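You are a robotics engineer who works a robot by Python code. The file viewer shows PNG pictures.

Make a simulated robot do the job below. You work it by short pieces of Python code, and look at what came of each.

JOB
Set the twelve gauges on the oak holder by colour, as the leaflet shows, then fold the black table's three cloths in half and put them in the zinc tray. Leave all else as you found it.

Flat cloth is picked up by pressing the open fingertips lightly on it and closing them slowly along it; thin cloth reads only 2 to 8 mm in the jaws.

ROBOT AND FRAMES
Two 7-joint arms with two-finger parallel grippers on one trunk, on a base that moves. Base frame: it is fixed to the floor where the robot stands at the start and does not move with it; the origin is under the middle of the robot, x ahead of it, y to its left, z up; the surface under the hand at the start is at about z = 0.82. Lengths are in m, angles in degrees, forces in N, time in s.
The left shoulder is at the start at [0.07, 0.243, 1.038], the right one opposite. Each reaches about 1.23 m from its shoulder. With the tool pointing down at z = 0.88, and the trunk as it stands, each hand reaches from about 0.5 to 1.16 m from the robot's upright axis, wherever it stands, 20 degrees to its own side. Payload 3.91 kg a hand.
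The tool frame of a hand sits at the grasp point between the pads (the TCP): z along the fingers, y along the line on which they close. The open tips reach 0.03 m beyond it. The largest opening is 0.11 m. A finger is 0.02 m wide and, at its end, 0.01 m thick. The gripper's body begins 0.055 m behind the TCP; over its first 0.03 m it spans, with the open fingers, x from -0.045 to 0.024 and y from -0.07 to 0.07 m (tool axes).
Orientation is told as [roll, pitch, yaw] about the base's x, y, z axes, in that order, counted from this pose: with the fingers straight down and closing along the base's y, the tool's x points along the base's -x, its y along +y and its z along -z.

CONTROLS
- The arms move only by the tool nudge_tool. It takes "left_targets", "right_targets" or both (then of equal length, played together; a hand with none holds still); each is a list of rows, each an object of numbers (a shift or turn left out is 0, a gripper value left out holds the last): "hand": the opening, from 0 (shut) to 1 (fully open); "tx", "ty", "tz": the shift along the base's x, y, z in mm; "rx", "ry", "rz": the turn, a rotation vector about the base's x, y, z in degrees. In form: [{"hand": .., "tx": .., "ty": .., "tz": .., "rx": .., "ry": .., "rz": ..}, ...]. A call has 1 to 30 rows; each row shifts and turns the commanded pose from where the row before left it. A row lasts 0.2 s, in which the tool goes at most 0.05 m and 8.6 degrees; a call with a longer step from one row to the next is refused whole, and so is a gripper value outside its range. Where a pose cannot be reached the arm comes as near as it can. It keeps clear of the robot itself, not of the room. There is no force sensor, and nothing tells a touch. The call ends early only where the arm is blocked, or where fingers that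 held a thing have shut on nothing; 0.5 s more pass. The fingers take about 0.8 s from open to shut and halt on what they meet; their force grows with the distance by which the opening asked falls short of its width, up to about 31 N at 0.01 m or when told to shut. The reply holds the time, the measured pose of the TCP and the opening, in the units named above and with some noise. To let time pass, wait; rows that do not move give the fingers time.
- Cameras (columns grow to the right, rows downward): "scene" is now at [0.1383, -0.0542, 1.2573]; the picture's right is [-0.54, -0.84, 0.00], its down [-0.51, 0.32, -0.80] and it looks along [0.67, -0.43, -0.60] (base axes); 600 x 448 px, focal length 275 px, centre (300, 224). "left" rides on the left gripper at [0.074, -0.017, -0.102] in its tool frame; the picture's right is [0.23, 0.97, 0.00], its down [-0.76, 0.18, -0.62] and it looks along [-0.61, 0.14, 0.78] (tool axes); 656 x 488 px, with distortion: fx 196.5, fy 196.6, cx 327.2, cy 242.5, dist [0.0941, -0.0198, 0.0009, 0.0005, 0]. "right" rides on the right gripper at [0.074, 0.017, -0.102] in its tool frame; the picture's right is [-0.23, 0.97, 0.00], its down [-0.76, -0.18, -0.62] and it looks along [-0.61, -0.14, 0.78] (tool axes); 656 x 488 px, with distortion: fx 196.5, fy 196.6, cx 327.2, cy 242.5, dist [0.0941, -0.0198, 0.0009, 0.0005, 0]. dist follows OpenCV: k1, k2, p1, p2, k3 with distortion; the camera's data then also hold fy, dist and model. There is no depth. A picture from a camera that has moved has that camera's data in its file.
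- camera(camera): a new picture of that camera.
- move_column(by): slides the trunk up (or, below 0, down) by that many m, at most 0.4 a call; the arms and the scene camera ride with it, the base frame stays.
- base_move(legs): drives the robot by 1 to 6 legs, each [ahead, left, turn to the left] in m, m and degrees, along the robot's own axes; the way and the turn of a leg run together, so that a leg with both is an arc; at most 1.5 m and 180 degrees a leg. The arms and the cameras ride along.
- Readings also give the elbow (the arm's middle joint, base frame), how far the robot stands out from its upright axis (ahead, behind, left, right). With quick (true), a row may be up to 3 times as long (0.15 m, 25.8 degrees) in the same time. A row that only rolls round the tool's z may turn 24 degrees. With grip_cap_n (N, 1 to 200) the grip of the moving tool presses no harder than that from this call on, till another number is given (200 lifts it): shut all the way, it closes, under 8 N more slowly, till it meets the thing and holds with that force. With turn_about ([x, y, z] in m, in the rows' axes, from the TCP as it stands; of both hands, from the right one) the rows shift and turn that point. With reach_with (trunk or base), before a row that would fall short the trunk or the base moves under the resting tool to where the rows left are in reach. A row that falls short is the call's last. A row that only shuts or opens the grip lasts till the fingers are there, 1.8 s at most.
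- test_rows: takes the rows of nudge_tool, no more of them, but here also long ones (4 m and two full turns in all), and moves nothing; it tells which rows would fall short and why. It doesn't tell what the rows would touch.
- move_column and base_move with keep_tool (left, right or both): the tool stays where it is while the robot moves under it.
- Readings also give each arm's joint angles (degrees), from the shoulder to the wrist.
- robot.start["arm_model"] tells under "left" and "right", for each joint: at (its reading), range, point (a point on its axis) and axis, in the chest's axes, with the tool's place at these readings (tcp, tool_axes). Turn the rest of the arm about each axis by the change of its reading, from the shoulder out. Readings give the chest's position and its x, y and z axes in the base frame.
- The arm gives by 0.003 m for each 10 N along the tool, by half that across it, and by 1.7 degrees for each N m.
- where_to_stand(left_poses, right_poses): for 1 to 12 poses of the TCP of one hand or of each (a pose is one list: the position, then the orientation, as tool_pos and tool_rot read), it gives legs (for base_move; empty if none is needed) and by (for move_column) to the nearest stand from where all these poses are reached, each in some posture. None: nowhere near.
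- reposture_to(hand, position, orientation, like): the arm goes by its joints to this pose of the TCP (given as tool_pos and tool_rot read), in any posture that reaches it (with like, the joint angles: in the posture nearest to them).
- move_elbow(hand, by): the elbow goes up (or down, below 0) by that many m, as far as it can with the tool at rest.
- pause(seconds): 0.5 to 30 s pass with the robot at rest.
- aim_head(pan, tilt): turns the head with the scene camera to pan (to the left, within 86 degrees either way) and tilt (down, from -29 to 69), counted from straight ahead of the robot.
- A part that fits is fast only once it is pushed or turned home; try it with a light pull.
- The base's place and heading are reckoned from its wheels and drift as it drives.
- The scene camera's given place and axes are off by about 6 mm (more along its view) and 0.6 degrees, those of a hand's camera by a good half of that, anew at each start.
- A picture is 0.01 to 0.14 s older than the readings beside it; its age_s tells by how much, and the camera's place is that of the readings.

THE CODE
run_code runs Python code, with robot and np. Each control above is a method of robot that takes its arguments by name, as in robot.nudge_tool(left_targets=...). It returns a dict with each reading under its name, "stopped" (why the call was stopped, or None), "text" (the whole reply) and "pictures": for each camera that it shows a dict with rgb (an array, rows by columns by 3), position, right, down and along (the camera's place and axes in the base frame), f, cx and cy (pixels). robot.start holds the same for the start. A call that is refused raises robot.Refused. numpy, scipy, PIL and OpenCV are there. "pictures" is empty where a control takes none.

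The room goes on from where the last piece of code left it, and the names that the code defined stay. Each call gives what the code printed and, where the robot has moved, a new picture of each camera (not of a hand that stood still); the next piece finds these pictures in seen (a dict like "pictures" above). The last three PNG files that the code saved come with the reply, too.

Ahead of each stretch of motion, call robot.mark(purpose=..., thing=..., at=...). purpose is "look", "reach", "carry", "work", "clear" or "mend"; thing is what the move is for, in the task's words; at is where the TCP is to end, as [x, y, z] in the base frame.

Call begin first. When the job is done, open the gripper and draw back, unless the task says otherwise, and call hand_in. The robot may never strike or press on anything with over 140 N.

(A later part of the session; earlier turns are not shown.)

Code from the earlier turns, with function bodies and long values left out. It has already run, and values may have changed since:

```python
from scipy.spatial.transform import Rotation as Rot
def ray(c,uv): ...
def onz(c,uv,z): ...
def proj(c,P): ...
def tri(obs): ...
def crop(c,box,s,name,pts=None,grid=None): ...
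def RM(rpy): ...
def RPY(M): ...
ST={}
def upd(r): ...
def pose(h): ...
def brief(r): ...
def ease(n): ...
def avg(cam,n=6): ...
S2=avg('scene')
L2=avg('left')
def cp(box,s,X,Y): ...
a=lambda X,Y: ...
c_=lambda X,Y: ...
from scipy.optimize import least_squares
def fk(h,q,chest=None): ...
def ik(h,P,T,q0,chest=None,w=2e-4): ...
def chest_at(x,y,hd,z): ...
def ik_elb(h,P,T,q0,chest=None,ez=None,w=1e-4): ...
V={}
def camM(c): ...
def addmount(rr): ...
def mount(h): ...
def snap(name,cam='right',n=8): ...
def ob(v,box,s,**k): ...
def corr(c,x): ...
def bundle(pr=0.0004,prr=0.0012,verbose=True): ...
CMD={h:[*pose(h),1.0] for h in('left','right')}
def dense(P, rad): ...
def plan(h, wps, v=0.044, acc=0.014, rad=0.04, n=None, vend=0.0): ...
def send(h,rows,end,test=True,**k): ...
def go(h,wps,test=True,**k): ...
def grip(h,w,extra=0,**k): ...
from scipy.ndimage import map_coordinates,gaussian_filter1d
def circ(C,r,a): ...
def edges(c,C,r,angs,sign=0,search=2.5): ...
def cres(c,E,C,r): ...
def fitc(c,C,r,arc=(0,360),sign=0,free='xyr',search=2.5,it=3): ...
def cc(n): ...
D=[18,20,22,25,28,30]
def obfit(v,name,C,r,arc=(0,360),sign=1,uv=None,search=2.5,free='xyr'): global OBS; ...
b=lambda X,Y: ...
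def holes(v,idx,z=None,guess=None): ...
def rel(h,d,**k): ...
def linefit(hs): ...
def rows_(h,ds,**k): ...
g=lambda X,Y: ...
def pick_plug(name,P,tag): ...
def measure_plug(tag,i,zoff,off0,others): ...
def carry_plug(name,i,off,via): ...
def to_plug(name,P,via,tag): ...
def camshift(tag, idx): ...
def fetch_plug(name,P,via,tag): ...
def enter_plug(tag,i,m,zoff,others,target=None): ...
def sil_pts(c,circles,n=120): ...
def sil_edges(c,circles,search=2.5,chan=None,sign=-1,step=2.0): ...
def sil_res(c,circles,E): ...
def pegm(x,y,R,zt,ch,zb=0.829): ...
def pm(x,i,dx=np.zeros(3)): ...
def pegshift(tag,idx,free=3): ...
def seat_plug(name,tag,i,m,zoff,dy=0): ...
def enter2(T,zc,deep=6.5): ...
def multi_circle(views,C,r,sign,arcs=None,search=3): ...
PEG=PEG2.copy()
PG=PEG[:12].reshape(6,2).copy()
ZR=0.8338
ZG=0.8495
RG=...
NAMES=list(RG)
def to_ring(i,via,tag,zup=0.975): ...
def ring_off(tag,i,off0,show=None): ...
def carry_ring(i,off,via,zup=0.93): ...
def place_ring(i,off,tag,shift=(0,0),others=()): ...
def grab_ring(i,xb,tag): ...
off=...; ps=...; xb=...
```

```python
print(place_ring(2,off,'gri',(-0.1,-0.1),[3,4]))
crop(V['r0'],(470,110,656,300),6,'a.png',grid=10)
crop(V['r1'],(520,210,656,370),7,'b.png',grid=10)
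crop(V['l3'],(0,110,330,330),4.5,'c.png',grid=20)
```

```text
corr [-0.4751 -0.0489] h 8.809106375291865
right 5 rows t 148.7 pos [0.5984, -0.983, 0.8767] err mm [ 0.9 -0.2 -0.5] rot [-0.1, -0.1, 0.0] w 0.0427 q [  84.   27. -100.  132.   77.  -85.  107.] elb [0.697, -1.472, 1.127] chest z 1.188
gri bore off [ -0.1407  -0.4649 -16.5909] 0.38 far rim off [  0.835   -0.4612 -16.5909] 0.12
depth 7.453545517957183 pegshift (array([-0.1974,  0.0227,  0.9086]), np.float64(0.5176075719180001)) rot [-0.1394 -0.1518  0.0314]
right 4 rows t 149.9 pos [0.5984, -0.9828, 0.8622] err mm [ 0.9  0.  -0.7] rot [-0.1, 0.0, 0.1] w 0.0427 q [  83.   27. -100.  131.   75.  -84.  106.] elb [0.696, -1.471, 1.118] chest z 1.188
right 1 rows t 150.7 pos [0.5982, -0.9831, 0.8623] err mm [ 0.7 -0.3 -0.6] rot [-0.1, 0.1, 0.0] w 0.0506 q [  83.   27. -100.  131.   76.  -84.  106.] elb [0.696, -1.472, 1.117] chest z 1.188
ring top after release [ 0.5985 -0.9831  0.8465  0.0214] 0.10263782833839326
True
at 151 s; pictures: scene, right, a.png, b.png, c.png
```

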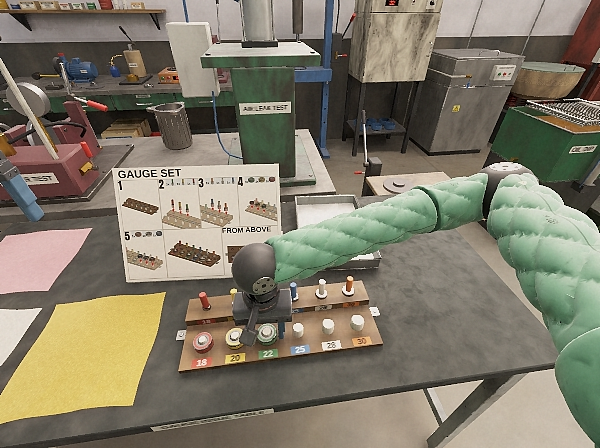

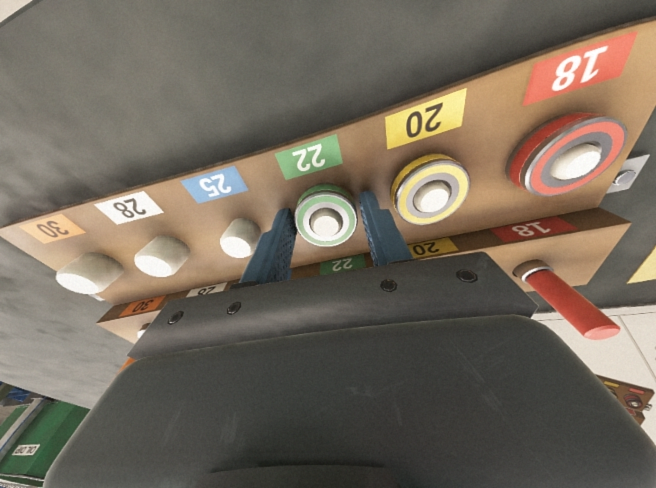

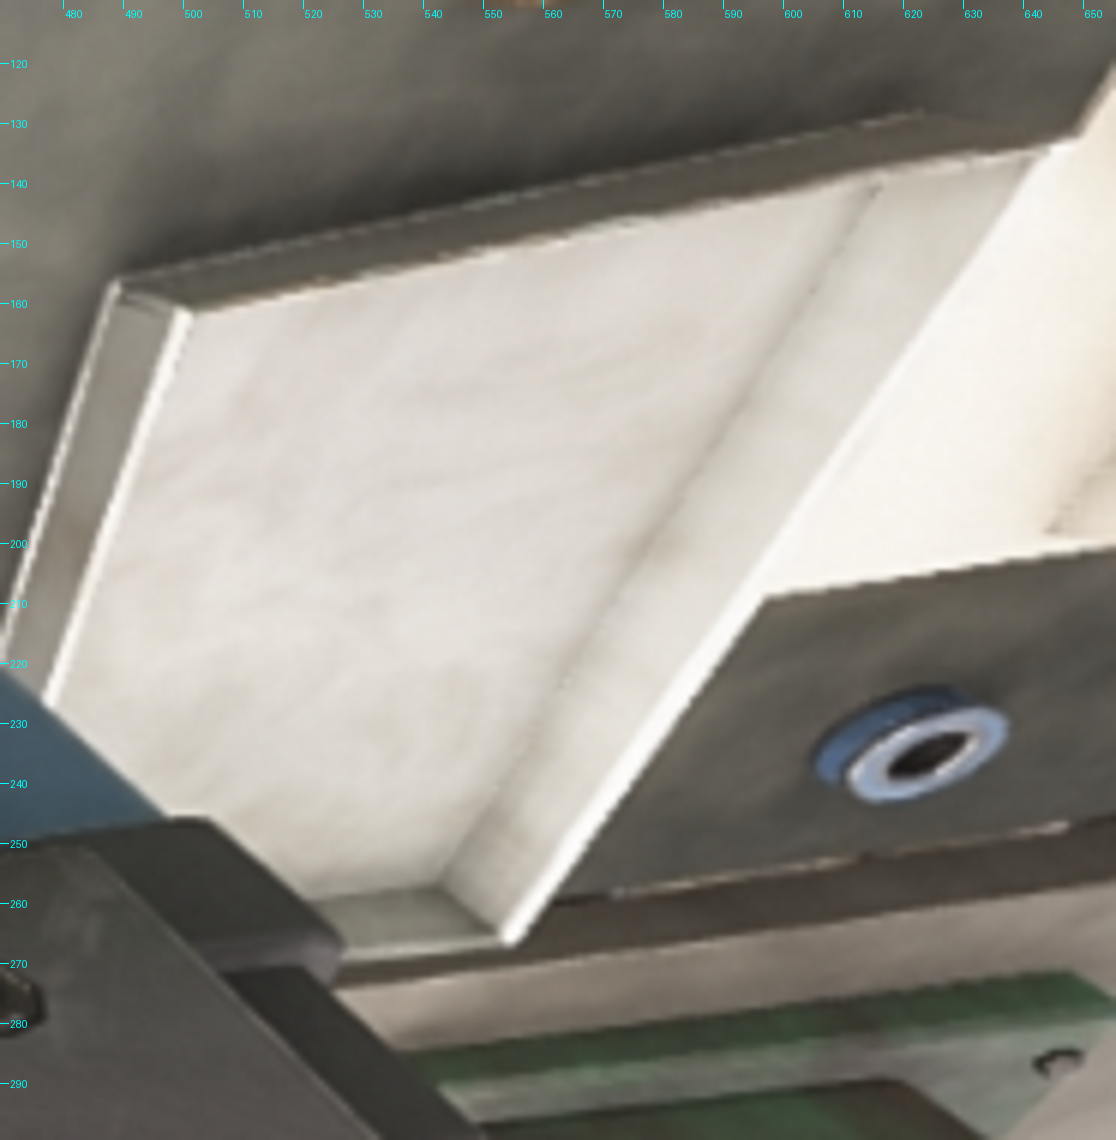

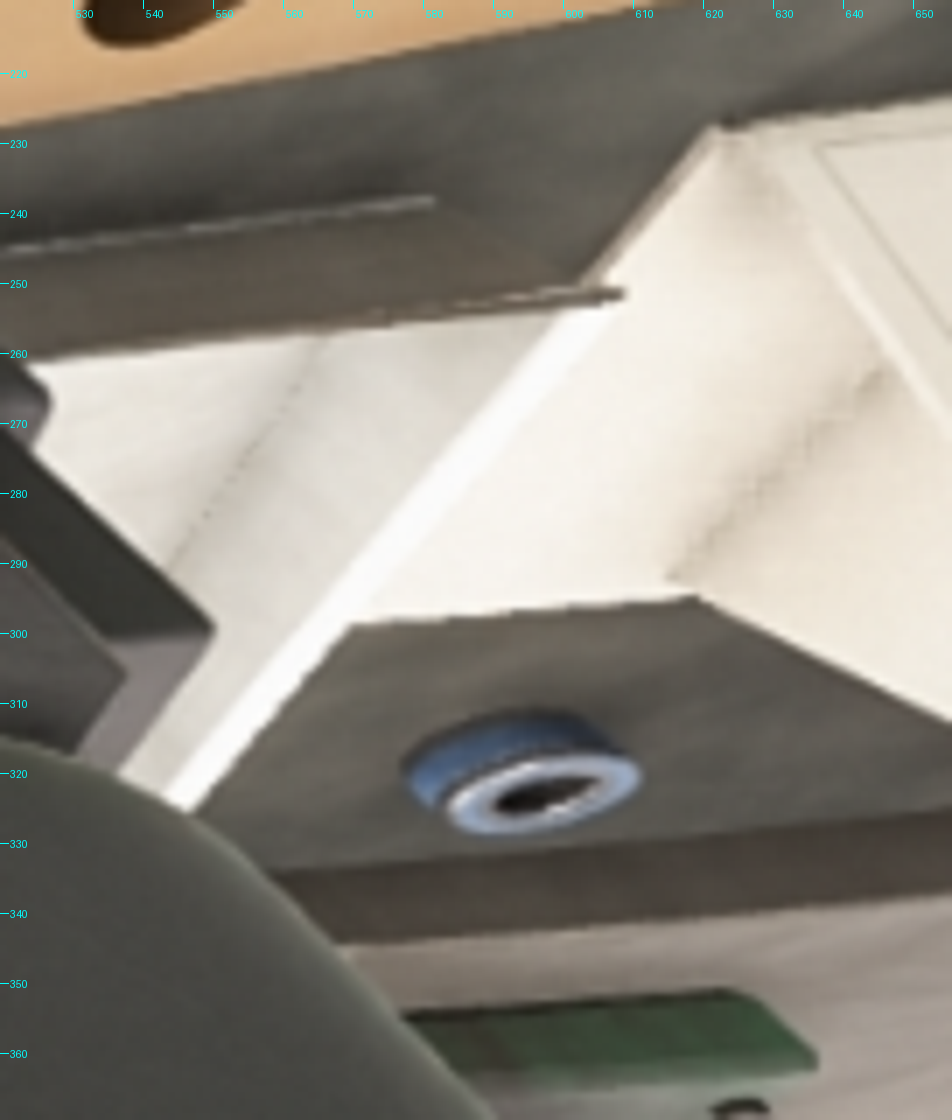

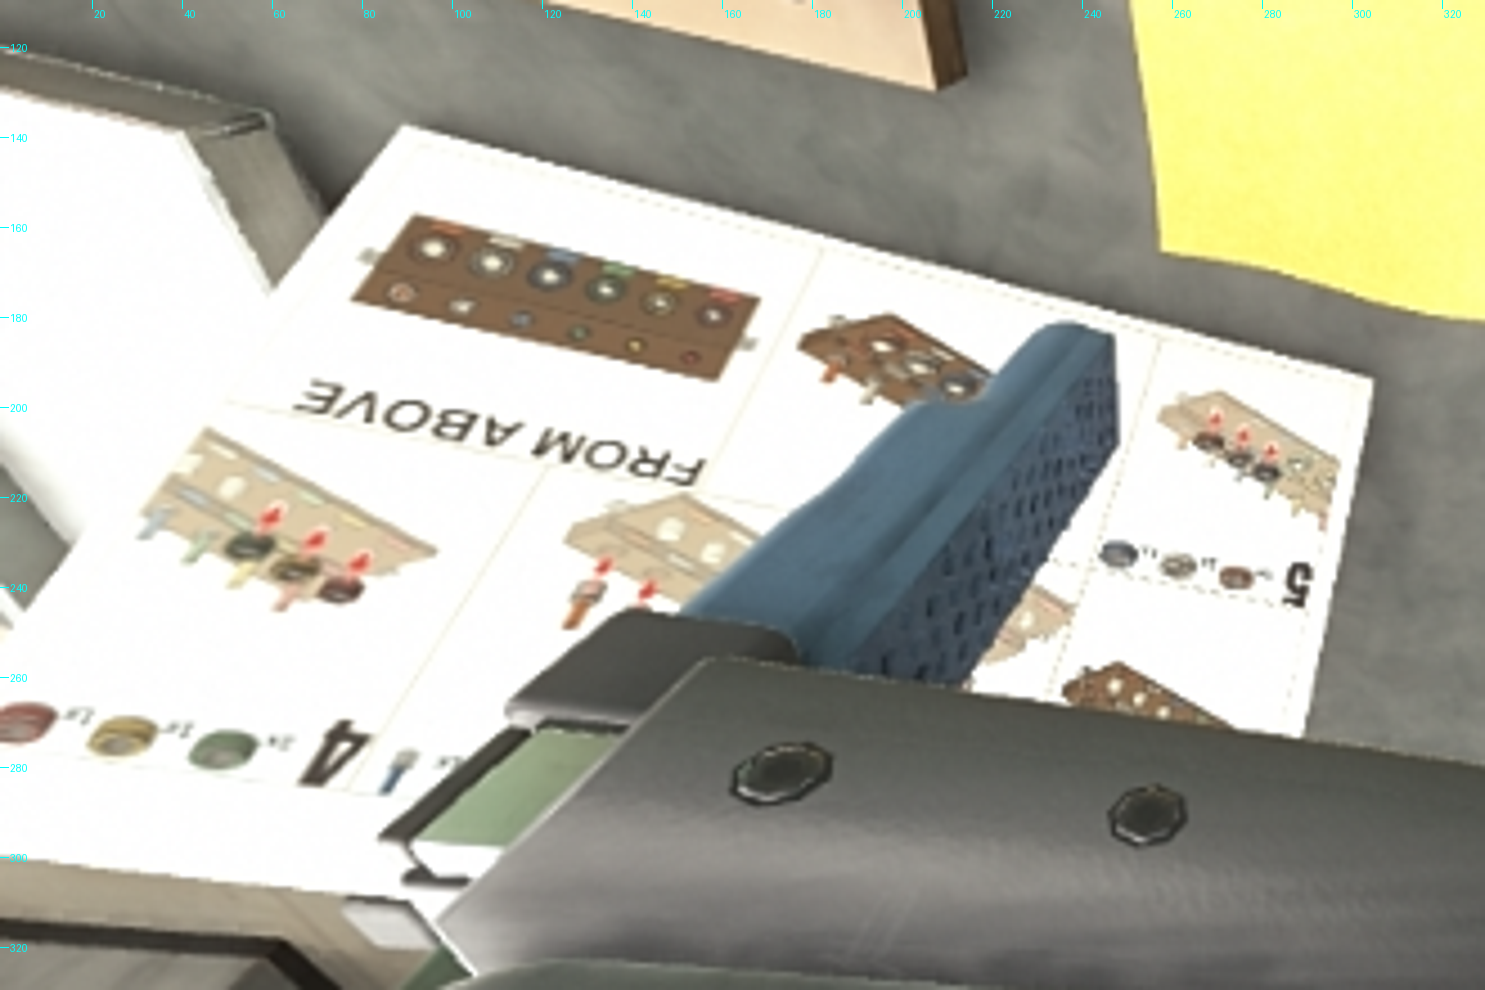

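```python
c0=cc('r0');c1=cc('r1')
print('foot back edge',onz(c0,cp((470,110),6,765,598),0.82),onz(c0,cp((470,110),6,1110,548),0.82),onz(c1,cp((520,210),7,700,597),0.82))
print('fin base',onz(c0,cp((470,110),6,1048,532),0.821),onz(c1,cp((520,210),7,668,580),0.821))
print('leaflet BR',onz(c1,cp((520,210),7,718,127),0.822))
print('table back',onz(c0,cp((470,110),6,620,893),0.817),onz(c0,cp((470,110),6,1060,827),0.817))
print('tray top',[onz(c0,cp((470,110),6,*u),0.857) for u in[(180,312),(510,943),(1080,133)]])
print('tray bot',[onz(c0,cp((470,110),6,*u),0.82) for u in[(116,283),(925,112),(441,887)]])
for v in('r0','r1','r2'):
    x,e,E=fitc(cc(v),[*RG['blue'],ZR],0.0125,sign=1,search=3,free='xy');print('blue',v,x,e)
s3=V['s3']
print('TR',tri([(s3,(277.5,163.5)),(L2,cp((0,160),5,5,823))]),tri([(S2,cp((115,145),8,1290,58)),(L2,cp((0,160),5,5,823))]))
LBR=np.array([0.768,-1.022,0.82]);LTR=np.array([0.922,-1.022,1.09]);LTL=np.array([0.928,-0.606,1.09]);LBL=np.array([0.775,-0.606,0.82])
LP=np.array([(LBR*(1-u)+LTR*u)*(1-v)+(LBL*(1-u)+LTL*u)*v for u in np.linspace(0,1,40) for v in np.linspace(0,1,50)])
def segd(a,b,P=LP):
    t=np.clip((P-a)@(b-a)/((b-a)@(b-a)),0,1);return np.linalg.norm(P-a-t[:,None]*(b-a),axis=1).min()
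P,T,pts=fk('right',ST['right_joint angles']);FO=np.array(ST['right_tool_pos'])-P;print('fk off',FO,np.array(ST['right_elbow'])-pts[3])
B=np.array([1.058,-0.944,ZG])
for ch in[(0.129,-1.026,0.7,1.188),(0.129,-1.026,0.7,1.35),(0.2,-1.15,0.7,1.188),(0.2,-1.15,0.7,1.35),(0.2,-1.3,0.7,1.25)]:
  for rot in([0,0,0],[20,0,0],[30,0,0]):
    out=[]
    for dz in(-0.05,0.1,0.2):
        q,e=ik_elb('right',B-FO,RM(rot),np.array([90,10,-95,60,90,-80,45.]),chest_at(*ch),ch[3]+dz);pts=fk('right',q,chest_at(*ch))[2]+FO
        out.append((round(e,3),np.round(pts[3],2),round(segd(pts[3],pts[5]),3)))
    print(ch,rot,out)
```

```text
foot back edge [ 0.9755 -1.024   0.82  ] [ 0.9779 -0.9145  0.82  ] [ 0.9803 -0.9265  0.82  ]
fin base [ 0.9643 -0.9429  0.821 ] [ 0.9676 -0.9415  0.821 ]
leaflet BR [ 0.7804 -1.0273  0.822 ]
table back [ 1.1475 -0.9934  0.817 ] [ 1.1393 -0.8336  0.817 ]
tray top [array([ 0.7856, -1.2963,  0.857 ]), array([ 1.1238, -1.0755,  0.857 ]), array([ 0.7891, -1.0712,  0.857 ])]
tray bot [array([ 0.7877, -1.2931,  0.82  ]), array([ 0.7901, -1.0744,  0.82  ]), array([ 1.124 , -1.0743,  0.82  ])]
blue r0 [ 1.0631 -0.9387  0.8338  0.0125] 0.3508937433117547
blue r1 [ 1.0661 -0.9372  0.8338  0.0125] 0.3133336979788237
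blue r2 [ 1.063  -0.9389  0.8338  0.0125] 0.3265049064002805
TR (array([ 0.9269, -1.0235,  1.0886]), [array([0.1, 0.6]), array([-0.7,  1.1])]) (array([ 0.9231, -1.02  ,  1.09  ]), [array([0. , 0.5]), array([-0.7,  0.9])])
fk off [ 0.0058 -0.0029 -0.0048] [ 0.0001 -0.0079 -0.0046]
(0.129, -1.026, 0.7, 1.188) [0, 0, 0] [(np.float64(0.0), array([ 0.74, -1.32,  1.13]), np.float64(0.056)), (np.float64(0.0), array([ 0.74, -1.25,  1.26]), np.float64(0.044)), (np.float64(0.0), array([ 0.72, -1.2 ,  1.31]), np.float64(0.046))]
(0.129, -1.026, 0.7, 1.188) [20, 0, 0] [(np.float64(0.0), array([ 0.73, -1.37,  1.13]), np.float64(0.1)), (np.float64(0.0), array([ 0.73, -1.31,  1.26]), np.float64(0.084)), (np.float64(0.0), array([ 0.73, -1.25,  1.31]), np.float64(0.071))]
(0.129, -1.026, 0.7, 1.188) [30, 0, 0] [(np.float64(0.0), array([ 0.72, -1.39,  1.13]), np.float64(0.123)), (np.float64(0.0), array([ 0.73, -1.34,  1.25]), np.float64(0.107)), (np.float64(0.0), array([ 0.73, -1.3 ,  1.29]), np.float64(0.099))]
(0.129, -1.026, 0.7, 1.35) [0, 0, 0] [(np.float64(0.0), array([ 0.74, -1.24,  1.28]), np.float64(0.046)), (np.float64(0.0), array([ 0.73, -1.18,  1.34]), np.float64(0.055)), (np.float64(0.0), array([ 0.73, -1.18,  1.34]), np.float64(0.055))]
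(0.129, -1.026, 0.7, 1.35) [20, 0, 0] [(np.float64(0.0), array([ 0.74, -1.3 ,  1.28]), np.float64(0.082)), (np.float64(0.0), array([ 0.74, -1.23,  1.34]), np.float64(0.072)), (np.float64(0.0), array([ 0.74, -1.23,  1.34]), np.float64(0.072))]
(0.129, -1.026, 0.7, 1.35) [30, 0, 0] [(np.float64(0.0), array([ 0.73, -1.32,  1.27]), np.float64(0.104)), (np.float64(0.0), array([ 0.74, -1.27,  1.32]), np.float64(0.094)), (np.float64(0.0), array([ 0.74, -1.27,  1.32]), np.float64(0.094))]
(0.2, -1.15, 0.7, 1.188) [0, 0, 0] [(np.float64(0.0), array([ 0.81, -1.37,  1.13]), np.float64(0.081)), (np.float64(0.0), array([ 0.8 , -1.31,  1.27]), np.float64(0.068)), (np.float64(0.0), array([ 0.77, -1.24,  1.33]), np.float64(0.062))]
(0.2, -1.15, 0.7, 1.188) [20, 0, 0] [(np.float64(0.0), array([ 0.81, -1.43,  1.13]), np.float64(0.119)), (np.float64(0.0), array([ 0.81, -1.37,  1.26]), np.float64(0.105)), (np.float64(0.0), array([ 0.79, -1.3 ,  1.33]), np.float64(0.091))]
(0.2, -1.15, 0.7, 1.188) [30, 0, 0] [(np.float64(0.0), array([ 0.81, -1.46,  1.13]), np.float64(0.139)), (np.float64(0.0), array([ 0.81, -1.4 ,  1.26]), np.float64(0.126)), (np.float64(0.0), array([ 0.8 , -1.35,  1.31]), np.float64(0.115))]
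(0.2, -1.15, 0.7, 1.35) [0, 0, 0] [(np.float64(0.0), array([ 0.8 , -1.3 ,  1.28]), np.float64(0.069)), (np.float64(0.0), array([ 0.79, -1.23,  1.35]), np.float64(0.07)), (np.float64(0.0), array([ 0.79, -1.23,  1.35]), np.float64(0.07))]
(0.2, -1.15, 0.7, 1.35) [20, 0, 0] [(np.float64(0.0), array([ 0.81, -1.36,  1.28]), np.float64(0.104)), (np.float64(0.0), array([ 0.8 , -1.28,  1.36]), np.float64(0.092)), (np.float64(0.0), array([ 0.8 , -1.28,  1.36]), np.float64(0.092))]
(0.2, -1.15, 0.7, 1.35) [30, 0, 0] [(np.float64(0.0), array([ 0.81, -1.39,  1.27]), np.float64(0.124)), (np.float64(0.0), array([ 0.81, -1.32,  1.34]), np.float64(0.113)), (np.float64(0.0), array([ 0.81, -1.32,  1.34]), np.float64(0.113))]
(0.2, -1.3, 0.7, 1.25) [0, 0, 0] [(np.float64(0.0), array([ 0.76, -1.32,  1.18]), np.float64(0.059)), (np.float64(0.0), array([ 0.75, -1.3 ,  1.22]), np.float64(0.053)), (np.float64(0.0), array([ 0.75, -1.3 ,  1.22]), np.float64(0.053))]
(0.2, -1.3, 0.7, 1.25) [20, 0, 0] [(np.float64(0.0), array([ 0.79, -1.4 ,  1.18]), np.float64(0.11)), (np.float64(0.0), array([ 0.77, -1.33,  1.28]), np.float64(0.092)), (np.float64(0.0), array([ 0.76, -1.32,  1.29]), np.float64(0.09))]
(0.2, -1.3, 0.7, 1.25) [30, 0, 0] [(np.float64(0.0), array([ 0.8 , -1.43,  1.18]), np.float64(0.133)), (np.float64(0.0), array([ 0.78, -1.36,  1.28]), np.float64(0.117)), (np.float64(0.0), array([ 0.78, -1.36,  1.28]), np.float64(0.117))]
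at 151 s; pictures: none, as the robot has not moved
```

```python
def ony(c,uv,y):
    d=ray(c,uv)[0];return c['position']+d*(y-c['position'][1])/d[1]
print('prop edge',ony(c1,cp((520,210),7,700,597),-0.942),ony(c1,cp((520,210),7,950,722),-0.942),ony(cc('r2'),cp((456,0),4.5,897,1048),-0.942))
RG['blue']=(1.0633,-0.9388)
TB=RM([0,-18,90]);TP=RM([0,-18,0])
GB=np.array([*RG['blue'],0.8295])-TB@np.array([0,0,0.023]);print('grasp TCP',GB)
Q=CMD['right'][0]
wps=[((Q[0],Q[1],0.96),),((0.70,-1.18,0.97),[0,-4,20]),((1.04,-1.2,0.95),[0,-18,85],0.072),((GB[0],GB[1]-0.04,0.925),TB),((GB[0],GB[1]-0.012,0.895),TB)]
rows,end=plan('right',wps,rad=[0.035,0.1,0.08,0.02],acc=0.011);print(len(rows),robot.test_rows(right_targets=rows)['text'])
def replay(h,rows):
    P=CMD[h][0].copy();T=CMD[h][1].copy();out=[]
    for r_ in rows:
        P=P+np.array([r_.get(k,0) for k in('tx','ty','tz')])/1e3;T=Rot.from_rotvec([r_.get(k,0) for k in('rx','ry','rz')],degrees=True).as_matrix()@T;out.append((P,T))
    return out
def check(h,poses,ez=1.16,step=2):
    q=np.array(ST[h+'_joint angles'])
    for P,T in poses[::-step][::-1]:
        q,e=ik_elb(h,P-FO,T,q,None,ez);pts=fk(h,q)[2]+FO
        print(np.round(P,3),np.round(q),'e %.3f forearm %.3f hand %.3f cam %.3f'%(e,segd(pts[3],pts[5]),segd(P,pts[5]),np.linalg.norm(LP-(P+T@np.array([.085,.017,-.115])),axis=1).min()))
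check('right',replay('right',rows)+[(GB,TB)])
```

```text
prop edge [ 0.9653 -0.942   0.8287] [ 0.9503 -0.942   0.8793] [ 0.9518 -0.942   0.8695]
grasp TCP [ 1.0633 -0.9459  0.8514]
26 every row is in reach
[ 0.598 -0.983  0.869] [  87.   26. -104.  131.   78.  -80.  107.] e 0.000 forearm 0.261 hand 0.178 cam 0.304
[ 0.598 -0.983  0.913] [ 87.  27. -98. 132.  82. -85. 107.] e 0.000 forearm 0.280 hand 0.195 cam 0.326
[ 0.619 -1.024  0.962] [ 86.  33. -91. 134.  85. -90.  97.] e 0.000 forearm 0.295 hand 0.200 cam 0.333
[ 0.659 -1.1    0.966] [ 85.  44. -89. 134.  84. -90.  79.] e 0.000 forearm 0.280 hand 0.185 cam 0.312
[ 0.717 -1.162  0.967] [ 85.  51. -88. 130.  83. -88.  60.] e 0.000 forearm 0.264 hand 0.182 cam 0.296
[ 0.772 -1.183  0.966] [ 84.  52. -87. 124.  83. -84.  39.] e 0.000 forearm 0.249 hand 0.174 cam 0.283
[ 0.844 -1.188  0.962] [ 84.  51. -87. 115.  85. -80.  17.] e 0.000 forearm 0.225 hand 0.167 cam 0.264
[ 0.918 -1.193  0.957] [ 85.  48. -88. 104.  89. -76.  -5.] e 0.000 forearm 0.219 hand 0.182 cam 0.263
[ 0.988 -1.194  0.953] [ 85.  43. -88.  92.  95. -74. -28.] e 0.000 forearm 0.235 hand 0.211 cam 0.282
[ 1.038 -1.16   0.946] [ 86.  37. -90.  82.  99. -73. -42.] e 0.000 forearm 0.229 hand 0.209 cam 0.275
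[ 1.053 -1.076  0.936] [ 86.  29. -92.  77. 100. -72. -41.] e 0.000 forearm 0.173 hand 0.164 cam 0.215
[ 1.062 -0.997  0.926] [ 87.  22. -93.  72. 100. -71. -41.] e 0.000 forearm 0.127 hand 0.142 cam 0.173
[ 1.063 -0.962  0.9  ] [ 87.  18. -97.  69. 102. -68. -41.] e 0.000 forearm 0.104 hand 0.142 cam 0.171
[ 1.063 -0.946  0.851] [  87.   15. -103.   67.  106.  -62.  -42.] e 0.000 forearm 0.098 hand 0.152 cam 0.189
at 151 s; pictures: scene
```

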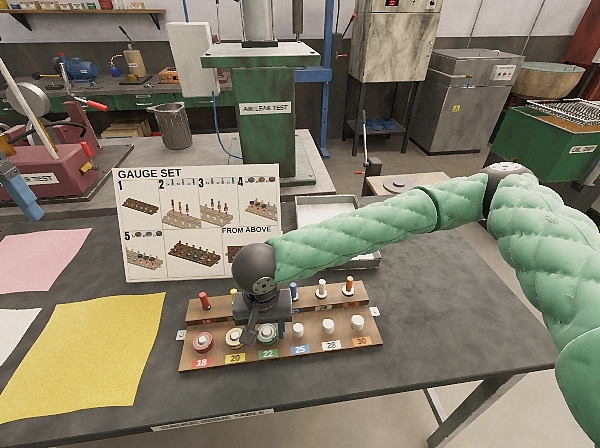

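```python
robot.mark(purpose="reach",thing="blue ring gauge",at=[float(t) for t in GB])
go('right',[((Q[0],Q[1],0.96),),((0.70,-1.18,0.97),[0,-4,20]),((1.04,-1.2,0.95),[0,-18,85],0.072),((GB[0],GB[1]-0.04,0.922),TB)],rad=[0.035,0.1,0.08],acc=0.011)
snap('br0');c=cc('br0')
x,e,E=fitc(c,[*RG['blue'],ZR],0.0133,sign=1,search=5);print('bore',x,e)
crop(c,(260,150,400,260),8,'a.png',pts=E[:,:2])
```

```text
right 25 rows t 156.2 pos [1.0639, -0.986, 0.9199] err mm [ 0.6 -0.1 -2.1] rot [0.2, -17.9, 90.0] w 0.0718 q [ 85.  21. -90.  72.  97. -73. -40.] elb [0.717, -1.417, 1.14] chest z 1.1879
bore [ 1.0593 -0.9392  0.8338  0.0127] 0.2418044194435111
at 156 s; pictures: scene, right, a.png
```

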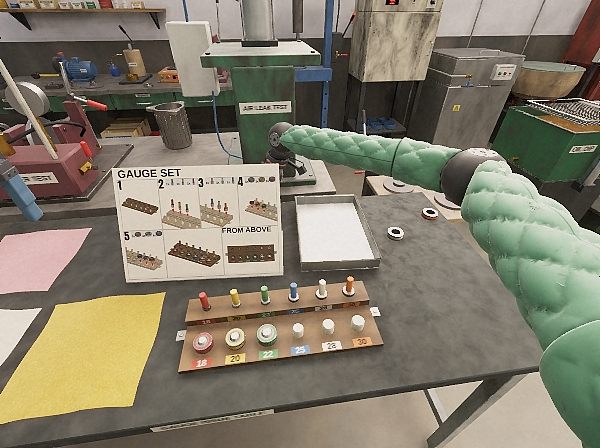

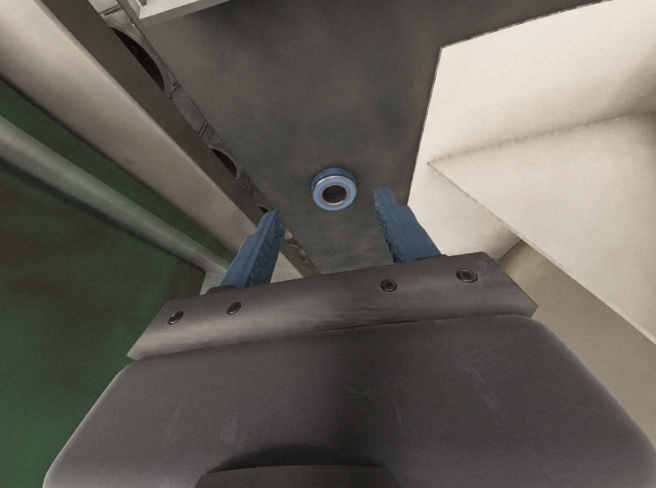

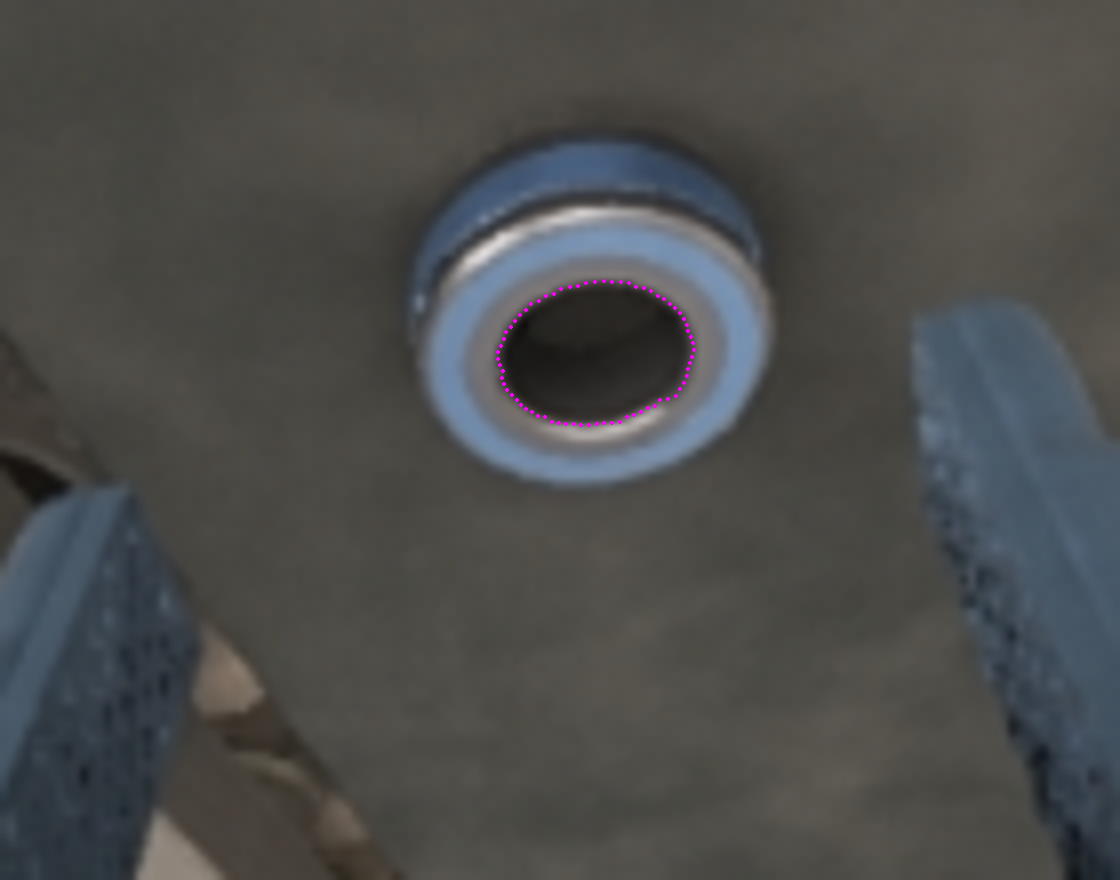

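```python
GB=np.array([1.0587,-0.9385,0.8303])-TB@np.array([0,0,0.023]);print(GB)
robot.mark(purpose="reach",thing="blue ring gauge",at=[float(t) for t in GB])
go('right',[((GB[0],GB[1]-0.008,0.89),),(GB,)],v=0.022,acc=0.009,rad=0.025)
snap('bra');c=cc('bra')
def band(c,C,i,free='xy',ro=None):
    # painted band of a ring: inner and outer edge by colour
    ri=D[i]/2000+0.0052;ro=D[i]/2000+0.0092
    return fitc(c,C,ri,sign=0,search=1.5,free=free+'r')
x,e,E=fitc(c,[1.0593,-0.9388,ZR],0.0133,arc=(170,370),sign=1,search=3,free='xy');print('bore near',x,e)
x2,e,E2=band(c,x[:3],3);print('band',x2,e,'off',(x2[:3]-V['bra']['tcp'])*1e3)
x3,e,E3=band(cc('br0'),x[:3],3);print('band prev',x3,e)
print('green band',band(cc('gra'),[0.7789,-1.4986,ZR],2)[:2],'red band',band(cc('rra'),[0.9882,-1.47,ZR],0)[:2])
print(tri([(cc('br0'),proj(cc('br0'),x3[:3])),(c,proj(c,x2[:3]))]))
crop(c,(260,150,400,260),8,'a.png',pts=np.r_[E[:,:2],E2[:,:2]])
```

```text
[ 1.0587 -0.9456  0.8522]
right 7 rows t 158.0 pos [1.0587, -0.9459, 0.852] err mm [ 0.  -0.3 -0.2] rot [0.0, -17.9, 90.0] w 0.0718 q [ 81.  17. -91.  68.  94. -69. -40.] elb [0.722, -1.381, 1.105] chest z 1.1886
bore near [ 1.0592 -0.9382  0.8338  0.0133] 0.42271621522080066
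band [ 1.0594 -0.9378  0.8338  0.0179] 0.23555961583650697 off [  1.1527   8.1187 -18.5609]
band prev [ 1.0596 -0.9382  0.8338  0.0177] 0.12043004168620773
green band (array([ 0.7789, -1.4985,  0.8338,  0.0162]), 0.1443121041989808) red band (array([ 0.9883, -1.4699,  0.8338,  0.0143]), 0.15677925354534936)
(array([ 1.0594, -0.9385,  0.8342]), [array([0.1, 0.1]), array([-0.2, -0.1])])
at 158 s; pictures: scene, right, a.png
```

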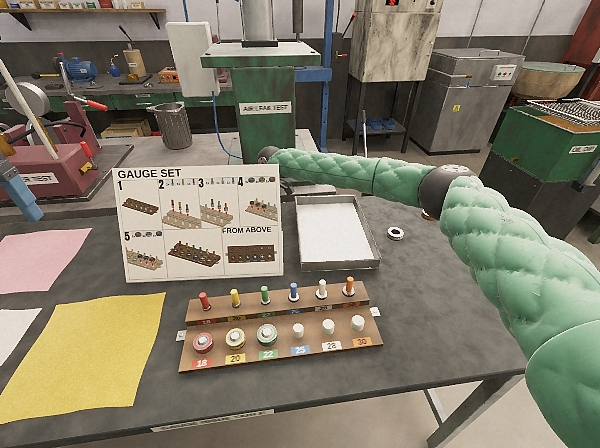

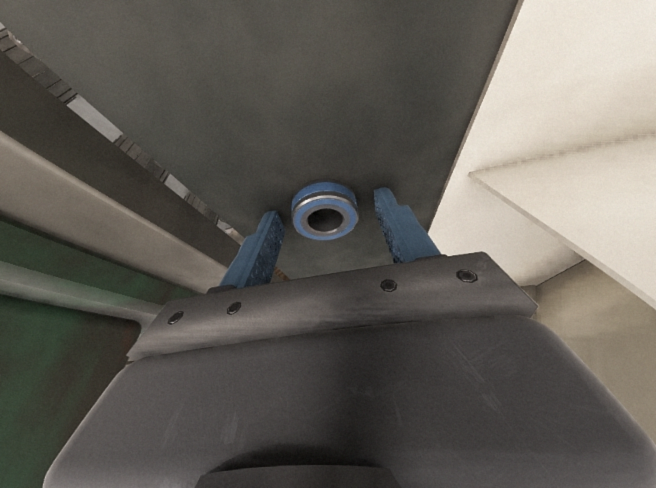

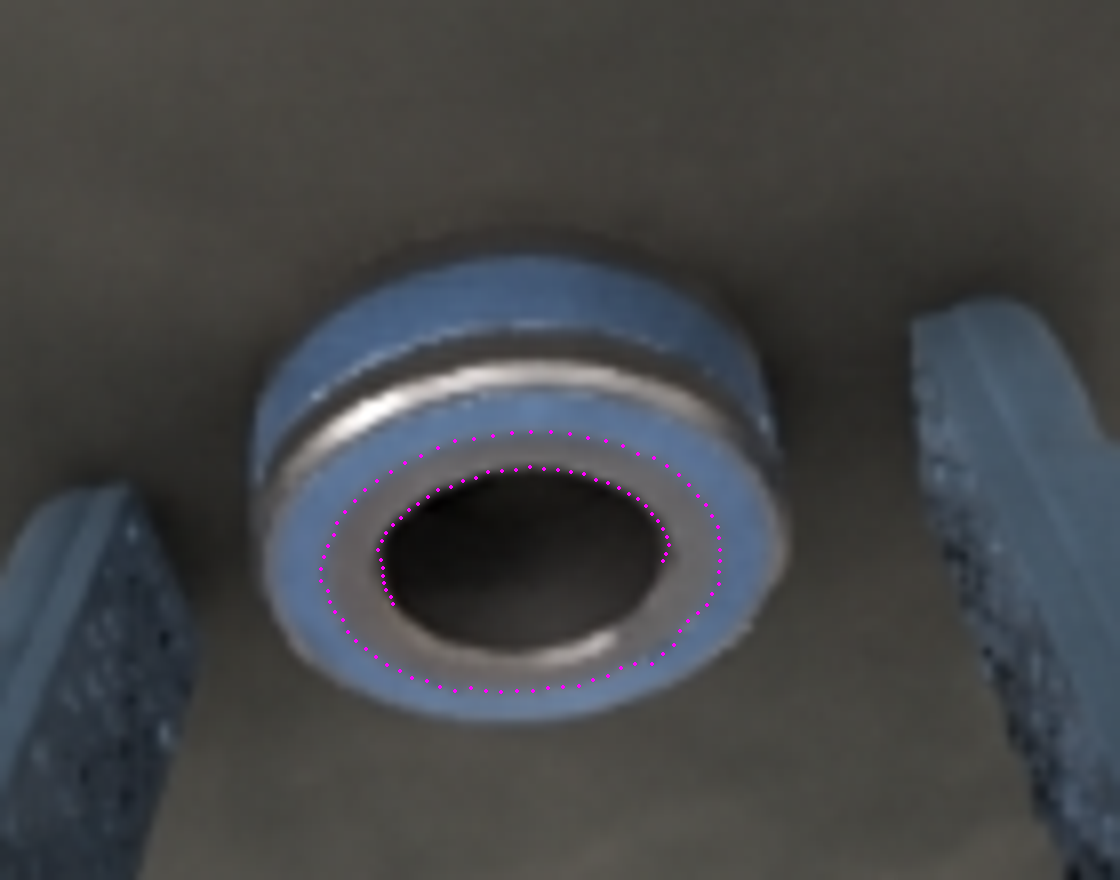

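```python
grip('right',0);snap('brb');c=cc('brb')
x2,e,E2=band(c,[1.0588,-0.9385,0.8343],3);ob_=x2[:3]-V['brb']['tcp'];print('band',x2,e,'off',ob_*1e3)
assert abs(ST['right_width']-0.046)<0.003
otool=V['brb']['T'].T@ob_;off=TP@otool;print('tool off',otool*1e3,'place off',off*1e3)
H=PG[3]-off[:2];Q=CMD['right'][0]
robot.mark(purpose="carry",thing="blue ring gauge",at=[float(H[0]),float(H[1]),0.864])
wps=[((Q[0],Q[1]-0.015,0.925),),((1.04,-1.2,0.95),[0,-18,85]),((0.74,-1.17,0.975),[0,-18,20]),((H[0]+0.01,H[1],0.965),TP),((H[0],H[1],0.93),),((H[0],H[1],0.895),)]
rows,end=plan('right',wps,rad=[0.04,0.08,0.08,0.03,0.015],acc=0.011);print(len(rows));check('right',replay('right',rows),1.11,3)
send('right',rows,end)
snap('brh');c=cc('brh');x2,e,E2=band(c,V['brh']['tcp']+V['brh']['T']@otool,3);print('band',x2,e,(x2[:3]-V['brh']['tcp'])*1e3)
print(pegshift('brh',[4,5]),pegshift('brh',[4,5],2),PG[3]);print('green band',band(c,[*PG[2],0.8465],2)[:2],PG[2])
crop(c,(200,130,450,280),5,'a.png',pts=np.r_[E2[:,:2],sil_pts(c,pm(PEG,3),30)])
```

```text
right 1 rows t 159.1 pos [1.0593, -0.9462, 0.852] err mm [ 0.6 -0.6 -0.2] rot [0.0, -17.9, 90.0] w 0.0463 q [ 81.  17. -91.  68.  94. -69. -40.] elb [0.722, -1.381, 1.105] chest z 1.1885
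band [ 1.0596 -0.9385  0.8343  0.0178] 0.269292067717357 off [  0.6493   7.9697 -18.0057]
tool off [-2.0054 -0.6128 19.5894] place off [  7.9607  -0.6128 -18.011 ]
26
[ 1.059 -0.95   0.874] [ 81.  17. -89.  69.  94. -71. -40.] e 0.000 forearm 0.097 hand 0.141 cam 0.176
[ 1.054 -1.024  0.932] [ 80.  25. -82.  75.  92. -77. -39.] e 0.000 forearm 0.138 hand 0.140 cam 0.179
[ 1.041 -1.149  0.945] [ 79.  36. -79.  82.  92. -79. -41.] e 0.000 forearm 0.221 hand 0.203 cam 0.267
[ 0.97  -1.193  0.956] [ 77.  45. -77.  97.  87. -77. -19.] e 0.000 forearm 0.232 hand 0.202 cam 0.275
[ 0.872 -1.183  0.964] [ 76.  51. -77. 114.  78. -78.  14.] e 0.000 forearm 0.230 hand 0.162 cam 0.258
[ 0.779 -1.171  0.971] [ 75.  53. -77. 128.  70. -84.  47.] e 0.000 forearm 0.266 hand 0.162 cam 0.276
[ 0.682 -1.119  0.971] [ 77.  47. -81. 138.  66. -92.  78.] e 0.000 forearm 0.309 hand 0.178 cam 0.311
[ 0.598 -1.051  0.943] [ 79.  35. -90. 143.  63. -99. 107.] e 0.000 forearm 0.346 hand 0.211 cam 0.351
[ 0.594 -1.051  0.895] [ 80.  35. -98. 142.  57. -94. 109.] e 0.000 forearm 0.328 hand 0.191 cam 0.331
right 26 rows t 164.8 pos [0.595, -1.051, 0.8937] err mm [ 0.8 -0.3 -1.3] rot [0.1, -17.9, 0.0] w 0.0463 q [ 81.  34. -99. 142.  57. -93. 110.] elb [0.664, -1.535, 1.112] chest z 1.188
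band [ 0.6028 -1.0515  0.8758  0.0181] 0.16311667917818726 [  7.8554  -0.6456 -18.0151]
(array([0.0783, 0.0268, 1.7226]), np.float64(0.5481968046019798)) (array([ 1.5439, -1.633 ,  0.    ]), np.float64(0.6397779644538149)) [ 0.6022 -1.0513]
green band (array([ 0.5999, -0.9826,  0.8465,  0.0161]), 0.17347429821689514) [ 0.5985 -0.9834]
at 165 s; pictures: scene, right, a.png
```

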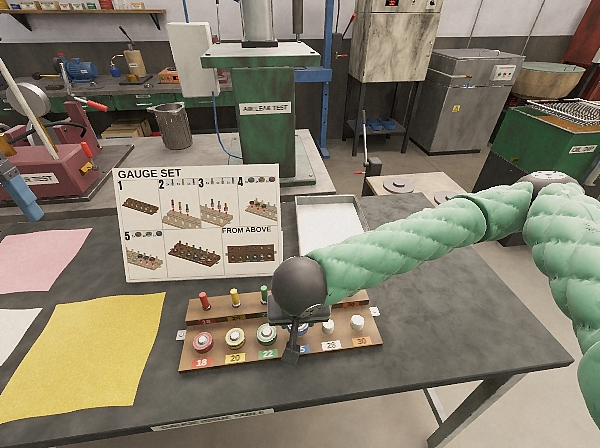

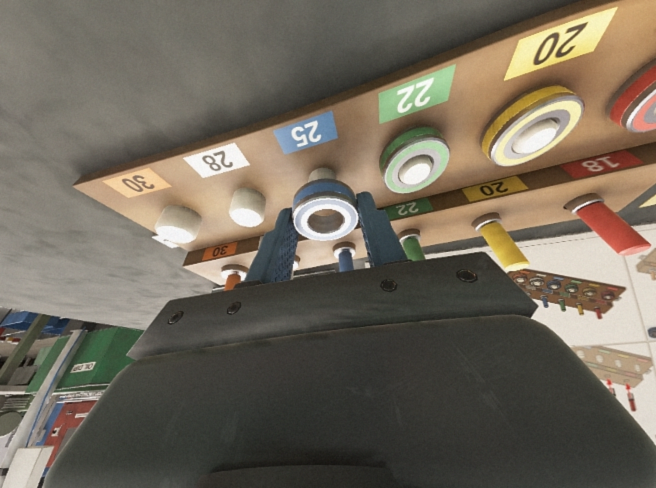

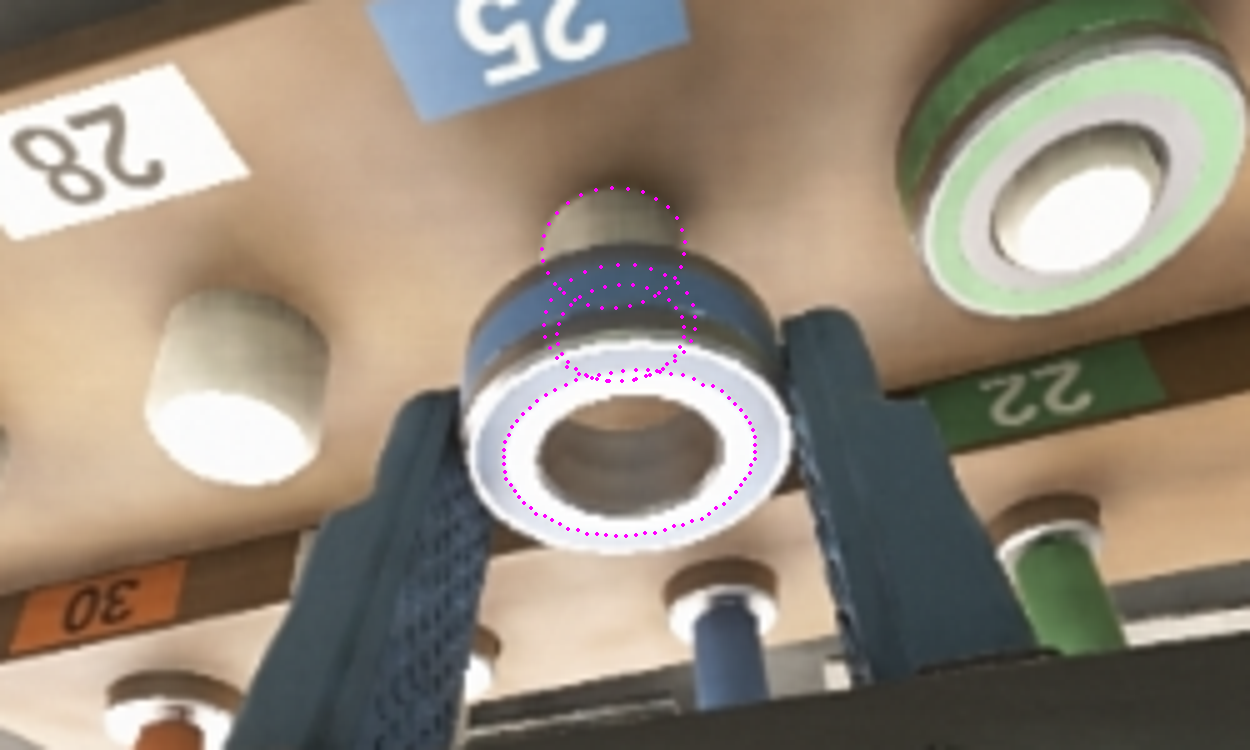

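```python
rows_('right',[(-0.3,0.1,-3),(-0.2,0.1,-3.5),(0,0,-3),(0,0,-3),(0,0,-3)])
snap('bri');c=cc('bri');tcp=V['bri']['tcp'];x2,e,E2=band(c,tcp+V['bri']['T']@otool,3);o=(x2[:3]-tcp)*1e3;print('band',x2,e,o)
ps=pegshift('bri',[4,5]);print(ps,'depth',(0.8869-tcp[2])*1e3,RPY(V['bri']['T']))
crop(c,(230,130,430,265),6,'a.png',pts=E2[:,:2])
if abs(o[0]-7.86)<0.7 and 0.8869-tcp[2]>0.005 and ps[0][2]>0:
    rel('right',(0,0,(0.8648-CMD['right'][0][2])*1e3),v=0.007,acc=0.005)
    robot.mark(purpose="clear",thing="blue ring gauge",at=[0.594,-1.051,0.96])
    grip('right',0.054);snap('brs');c=cc('brs');print('after',band(c,[*PG[3],0.8478],3,'yz')[:2])
    crop(c,(230,130,430,265),6,'b.png')
```

```text
right 5 rows t 166.2 pos [0.5948, -1.0511, 0.8777] err mm [ 1.1 -0.6 -1.8] rot [0.1, -17.9, 0.1] w 0.0463 q [  80.   34. -100.  142.   55.  -93.  110.] elb [0.662, -1.536, 1.101] chest z 1.1878
band [ 0.6035 -1.0521  0.8598  0.0183] 0.6216595163326699 [  8.6859  -1.0171 -18.0208]
(array([-0.1983,  0.5867,  2.1362]), np.float64(0.6241861037043811)) depth 9.114813839405711 [  0.0794 -17.9348   0.042 ]
at 166 s; pictures: scene, right, a.png
```

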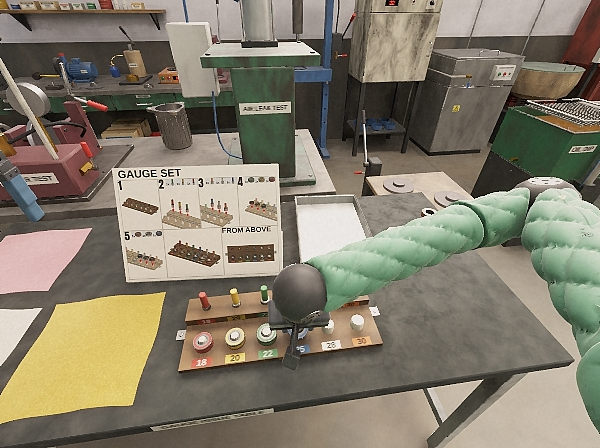

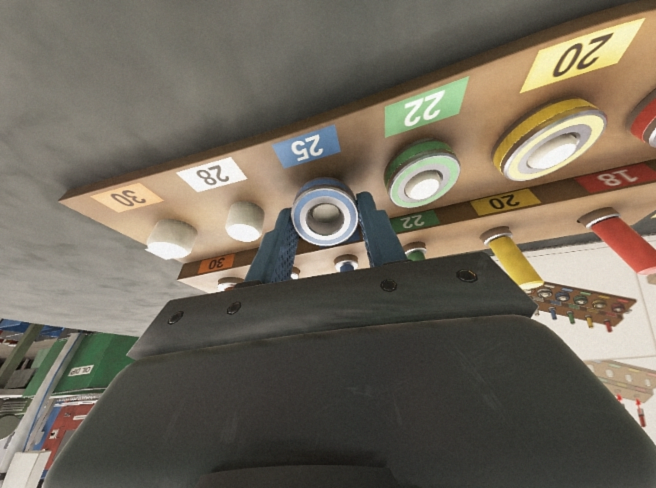

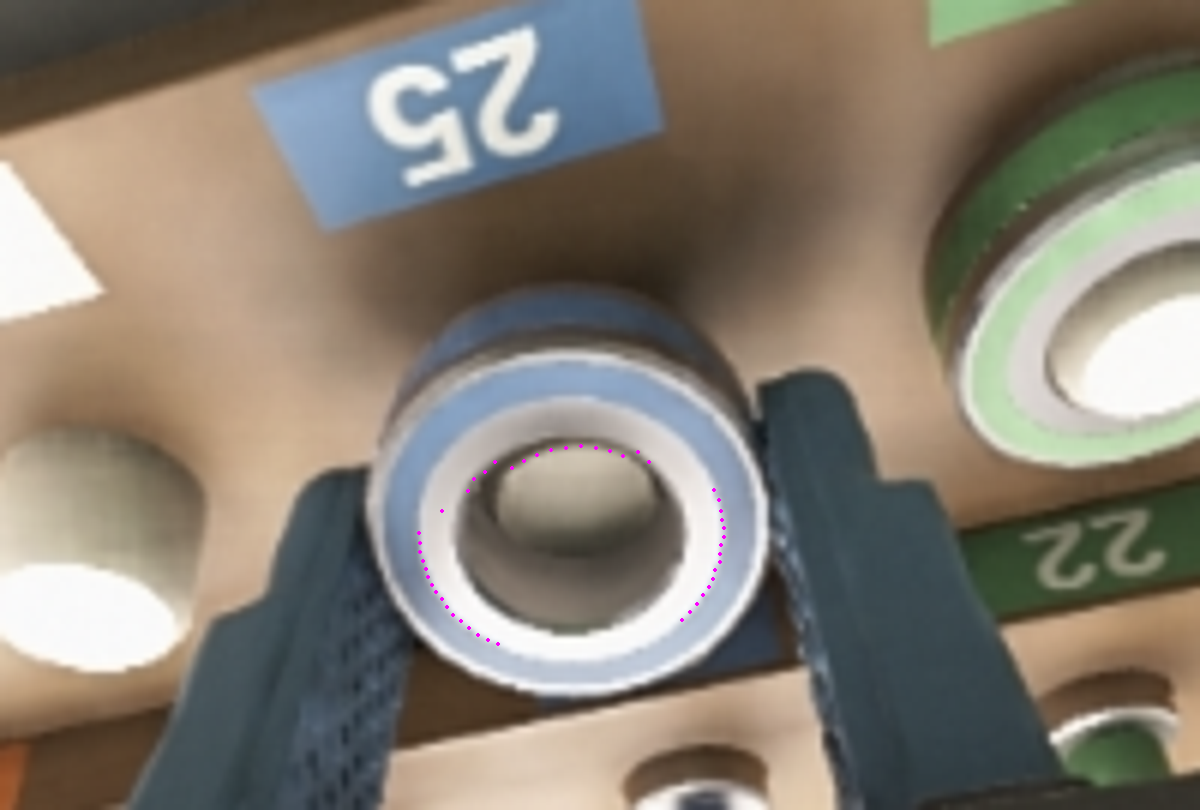

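```python
def ring3(C,tilt,r,a,dz=0):
    Rr=Rot.from_rotvec([tilt[0],tilt[1],0]).as_matrix();a=np.radians(a)
    return np.array(C)+np.stack([r*np.cos(a),r*np.sin(a),0*a+dz],1)@Rr.T
def edges3(c,C,tilt,r,angs,sign,search,chan=None):
    im=c['rgb'].astype(float);p0=proj(c,ring3(C,tilt,r,angs));t=proj(c,ring3(C,tilt,r,angs+1))-proj(c,ring3(C,tilt,r,angs-1));pc=proj(c,C)
    nn=np.stack([t[:,1],-t[:,0]],1);nn/=np.linalg.norm(nn,axis=1,keepdims=True);nn*=np.sign(np.sum(nn*(p0-pc),1))[:,None]
    s=np.arange(-search-1,search+1.01,0.1);out=[];g0=im@np.array(chan)
    for p_,n_,a_ in zip(p0,nn,angs):
        q=p_+s[:,None]*n_;m=sign*gaussian_filter1d(map_coordinates(g0,[q[:,1],q[:,0]],order=1),5,order=1,mode='nearest')*10
        i=10+np.argmax(m[10:-10])
        if 10<i<len(s)-11 and m[i]>1.5: out.append((*(p_+s[i]*n_),*n_))
    return np.array(out)
def fit_ring(c,C,tilt,i,chan=(-1,0,1),ro=None,s0=3):
    ri=D[i]/2000+0.00525;x=np.r_[C,tilt,ro or D[i]/2000+0.0094];A=np.arange(0,360,5.);A2=np.arange(0,360,1.)
    for srch in(s0,2,1.5):
        E1=edges3(c,x[:3],x[3:5],ri,A,1,srch,chan);E2=edges3(c,x[:3],x[3:5],x[5],A,-1,srch,chan)
        def f(x): return np.concatenate([np.sum(E[:,:2]*E[:,2:],1)-(E[:,2:]@proj(c,ring3(x[:3],x[3:5],r,A2)).T).max(1) for E,r in((E1,ri),(E2,x[5]))]+[[x[3]/0.01]])
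        s=least_squares(f,x,x_scale=[1e-3]*3+[.01,.01,1e-3],loss='soft_l1',f_scale=0.3);x=s.x
    print('ring top centre',x[:3],'tilt',np.degrees(x[3:5]),'ro',x[5],'rms',np.sqrt(np.mean(s.fun**2)))
    return x,np.r_[E1[:,:2],E2[:,:2]]
for t,C,tl in(('bra',(1.0594,-0.9385,0.8343),0),('brb',(1.0594,-0.9385,0.8343),0),('brh',(0.6028,-1.0515,0.8758),0),('bri',(0.600,-1.0515,0.8595),-0.3)):
    xr_,Ep=fit_ring(cc(t),C,(0,tl),3);print(t,'in tool',V[t]['T'].T@(xr_[:3]-V[t]['tcp'])*1e3)
c=cc('bri');crop(c,(270,160,380,260),11,'a.png',pts=np.r_[Ep,proj(c,circ([*PG[3],0.8520],0.010,np.arange(0,360,20))),proj(c,ring3(xr_[:3],xr_[3:5],0.0125,np.arange(-60,70,10),-0.016))])
print('bottom centre',xr_[:3]+Rot.from_rotvec([xr_[3],xr_[4],0]).apply([0,0,-0.017]))
```

```text
ring top centre [ 1.0593 -0.9381  0.834 ] tilt [ 0.5247 -0.2976] ro 0.022054848756045974 rms 0.16064118145987563
bra in tool [-1.77   -1.0282 19.863 ]
ring top centre [ 1.0597 -0.9386  0.8344] tilt [ 0.5201 -0.0817] ro 0.021909689287225333 rms 0.19600376823988794
brb in tool [-1.8971 -0.6676 19.4849]
ring top centre [ 0.6019 -1.0514  0.8766] tilt [ 0.1472 -1.1835] ro 0.02175477497823774 rms 0.3625389741147559
brh in tool [-1.3963 -0.5441 18.4669]
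ring top centre [ 0.599  -1.0516  0.8607] tilt [ -0.0301 -19.5523] ro 0.02171919718561424 rms 0.3280507662138734
bri in tool [ 1.2748 -0.6203 17.576 ]
bottom centre [ 0.6047 -1.0517  0.8447]
at 166 s; pictures: a.png
```

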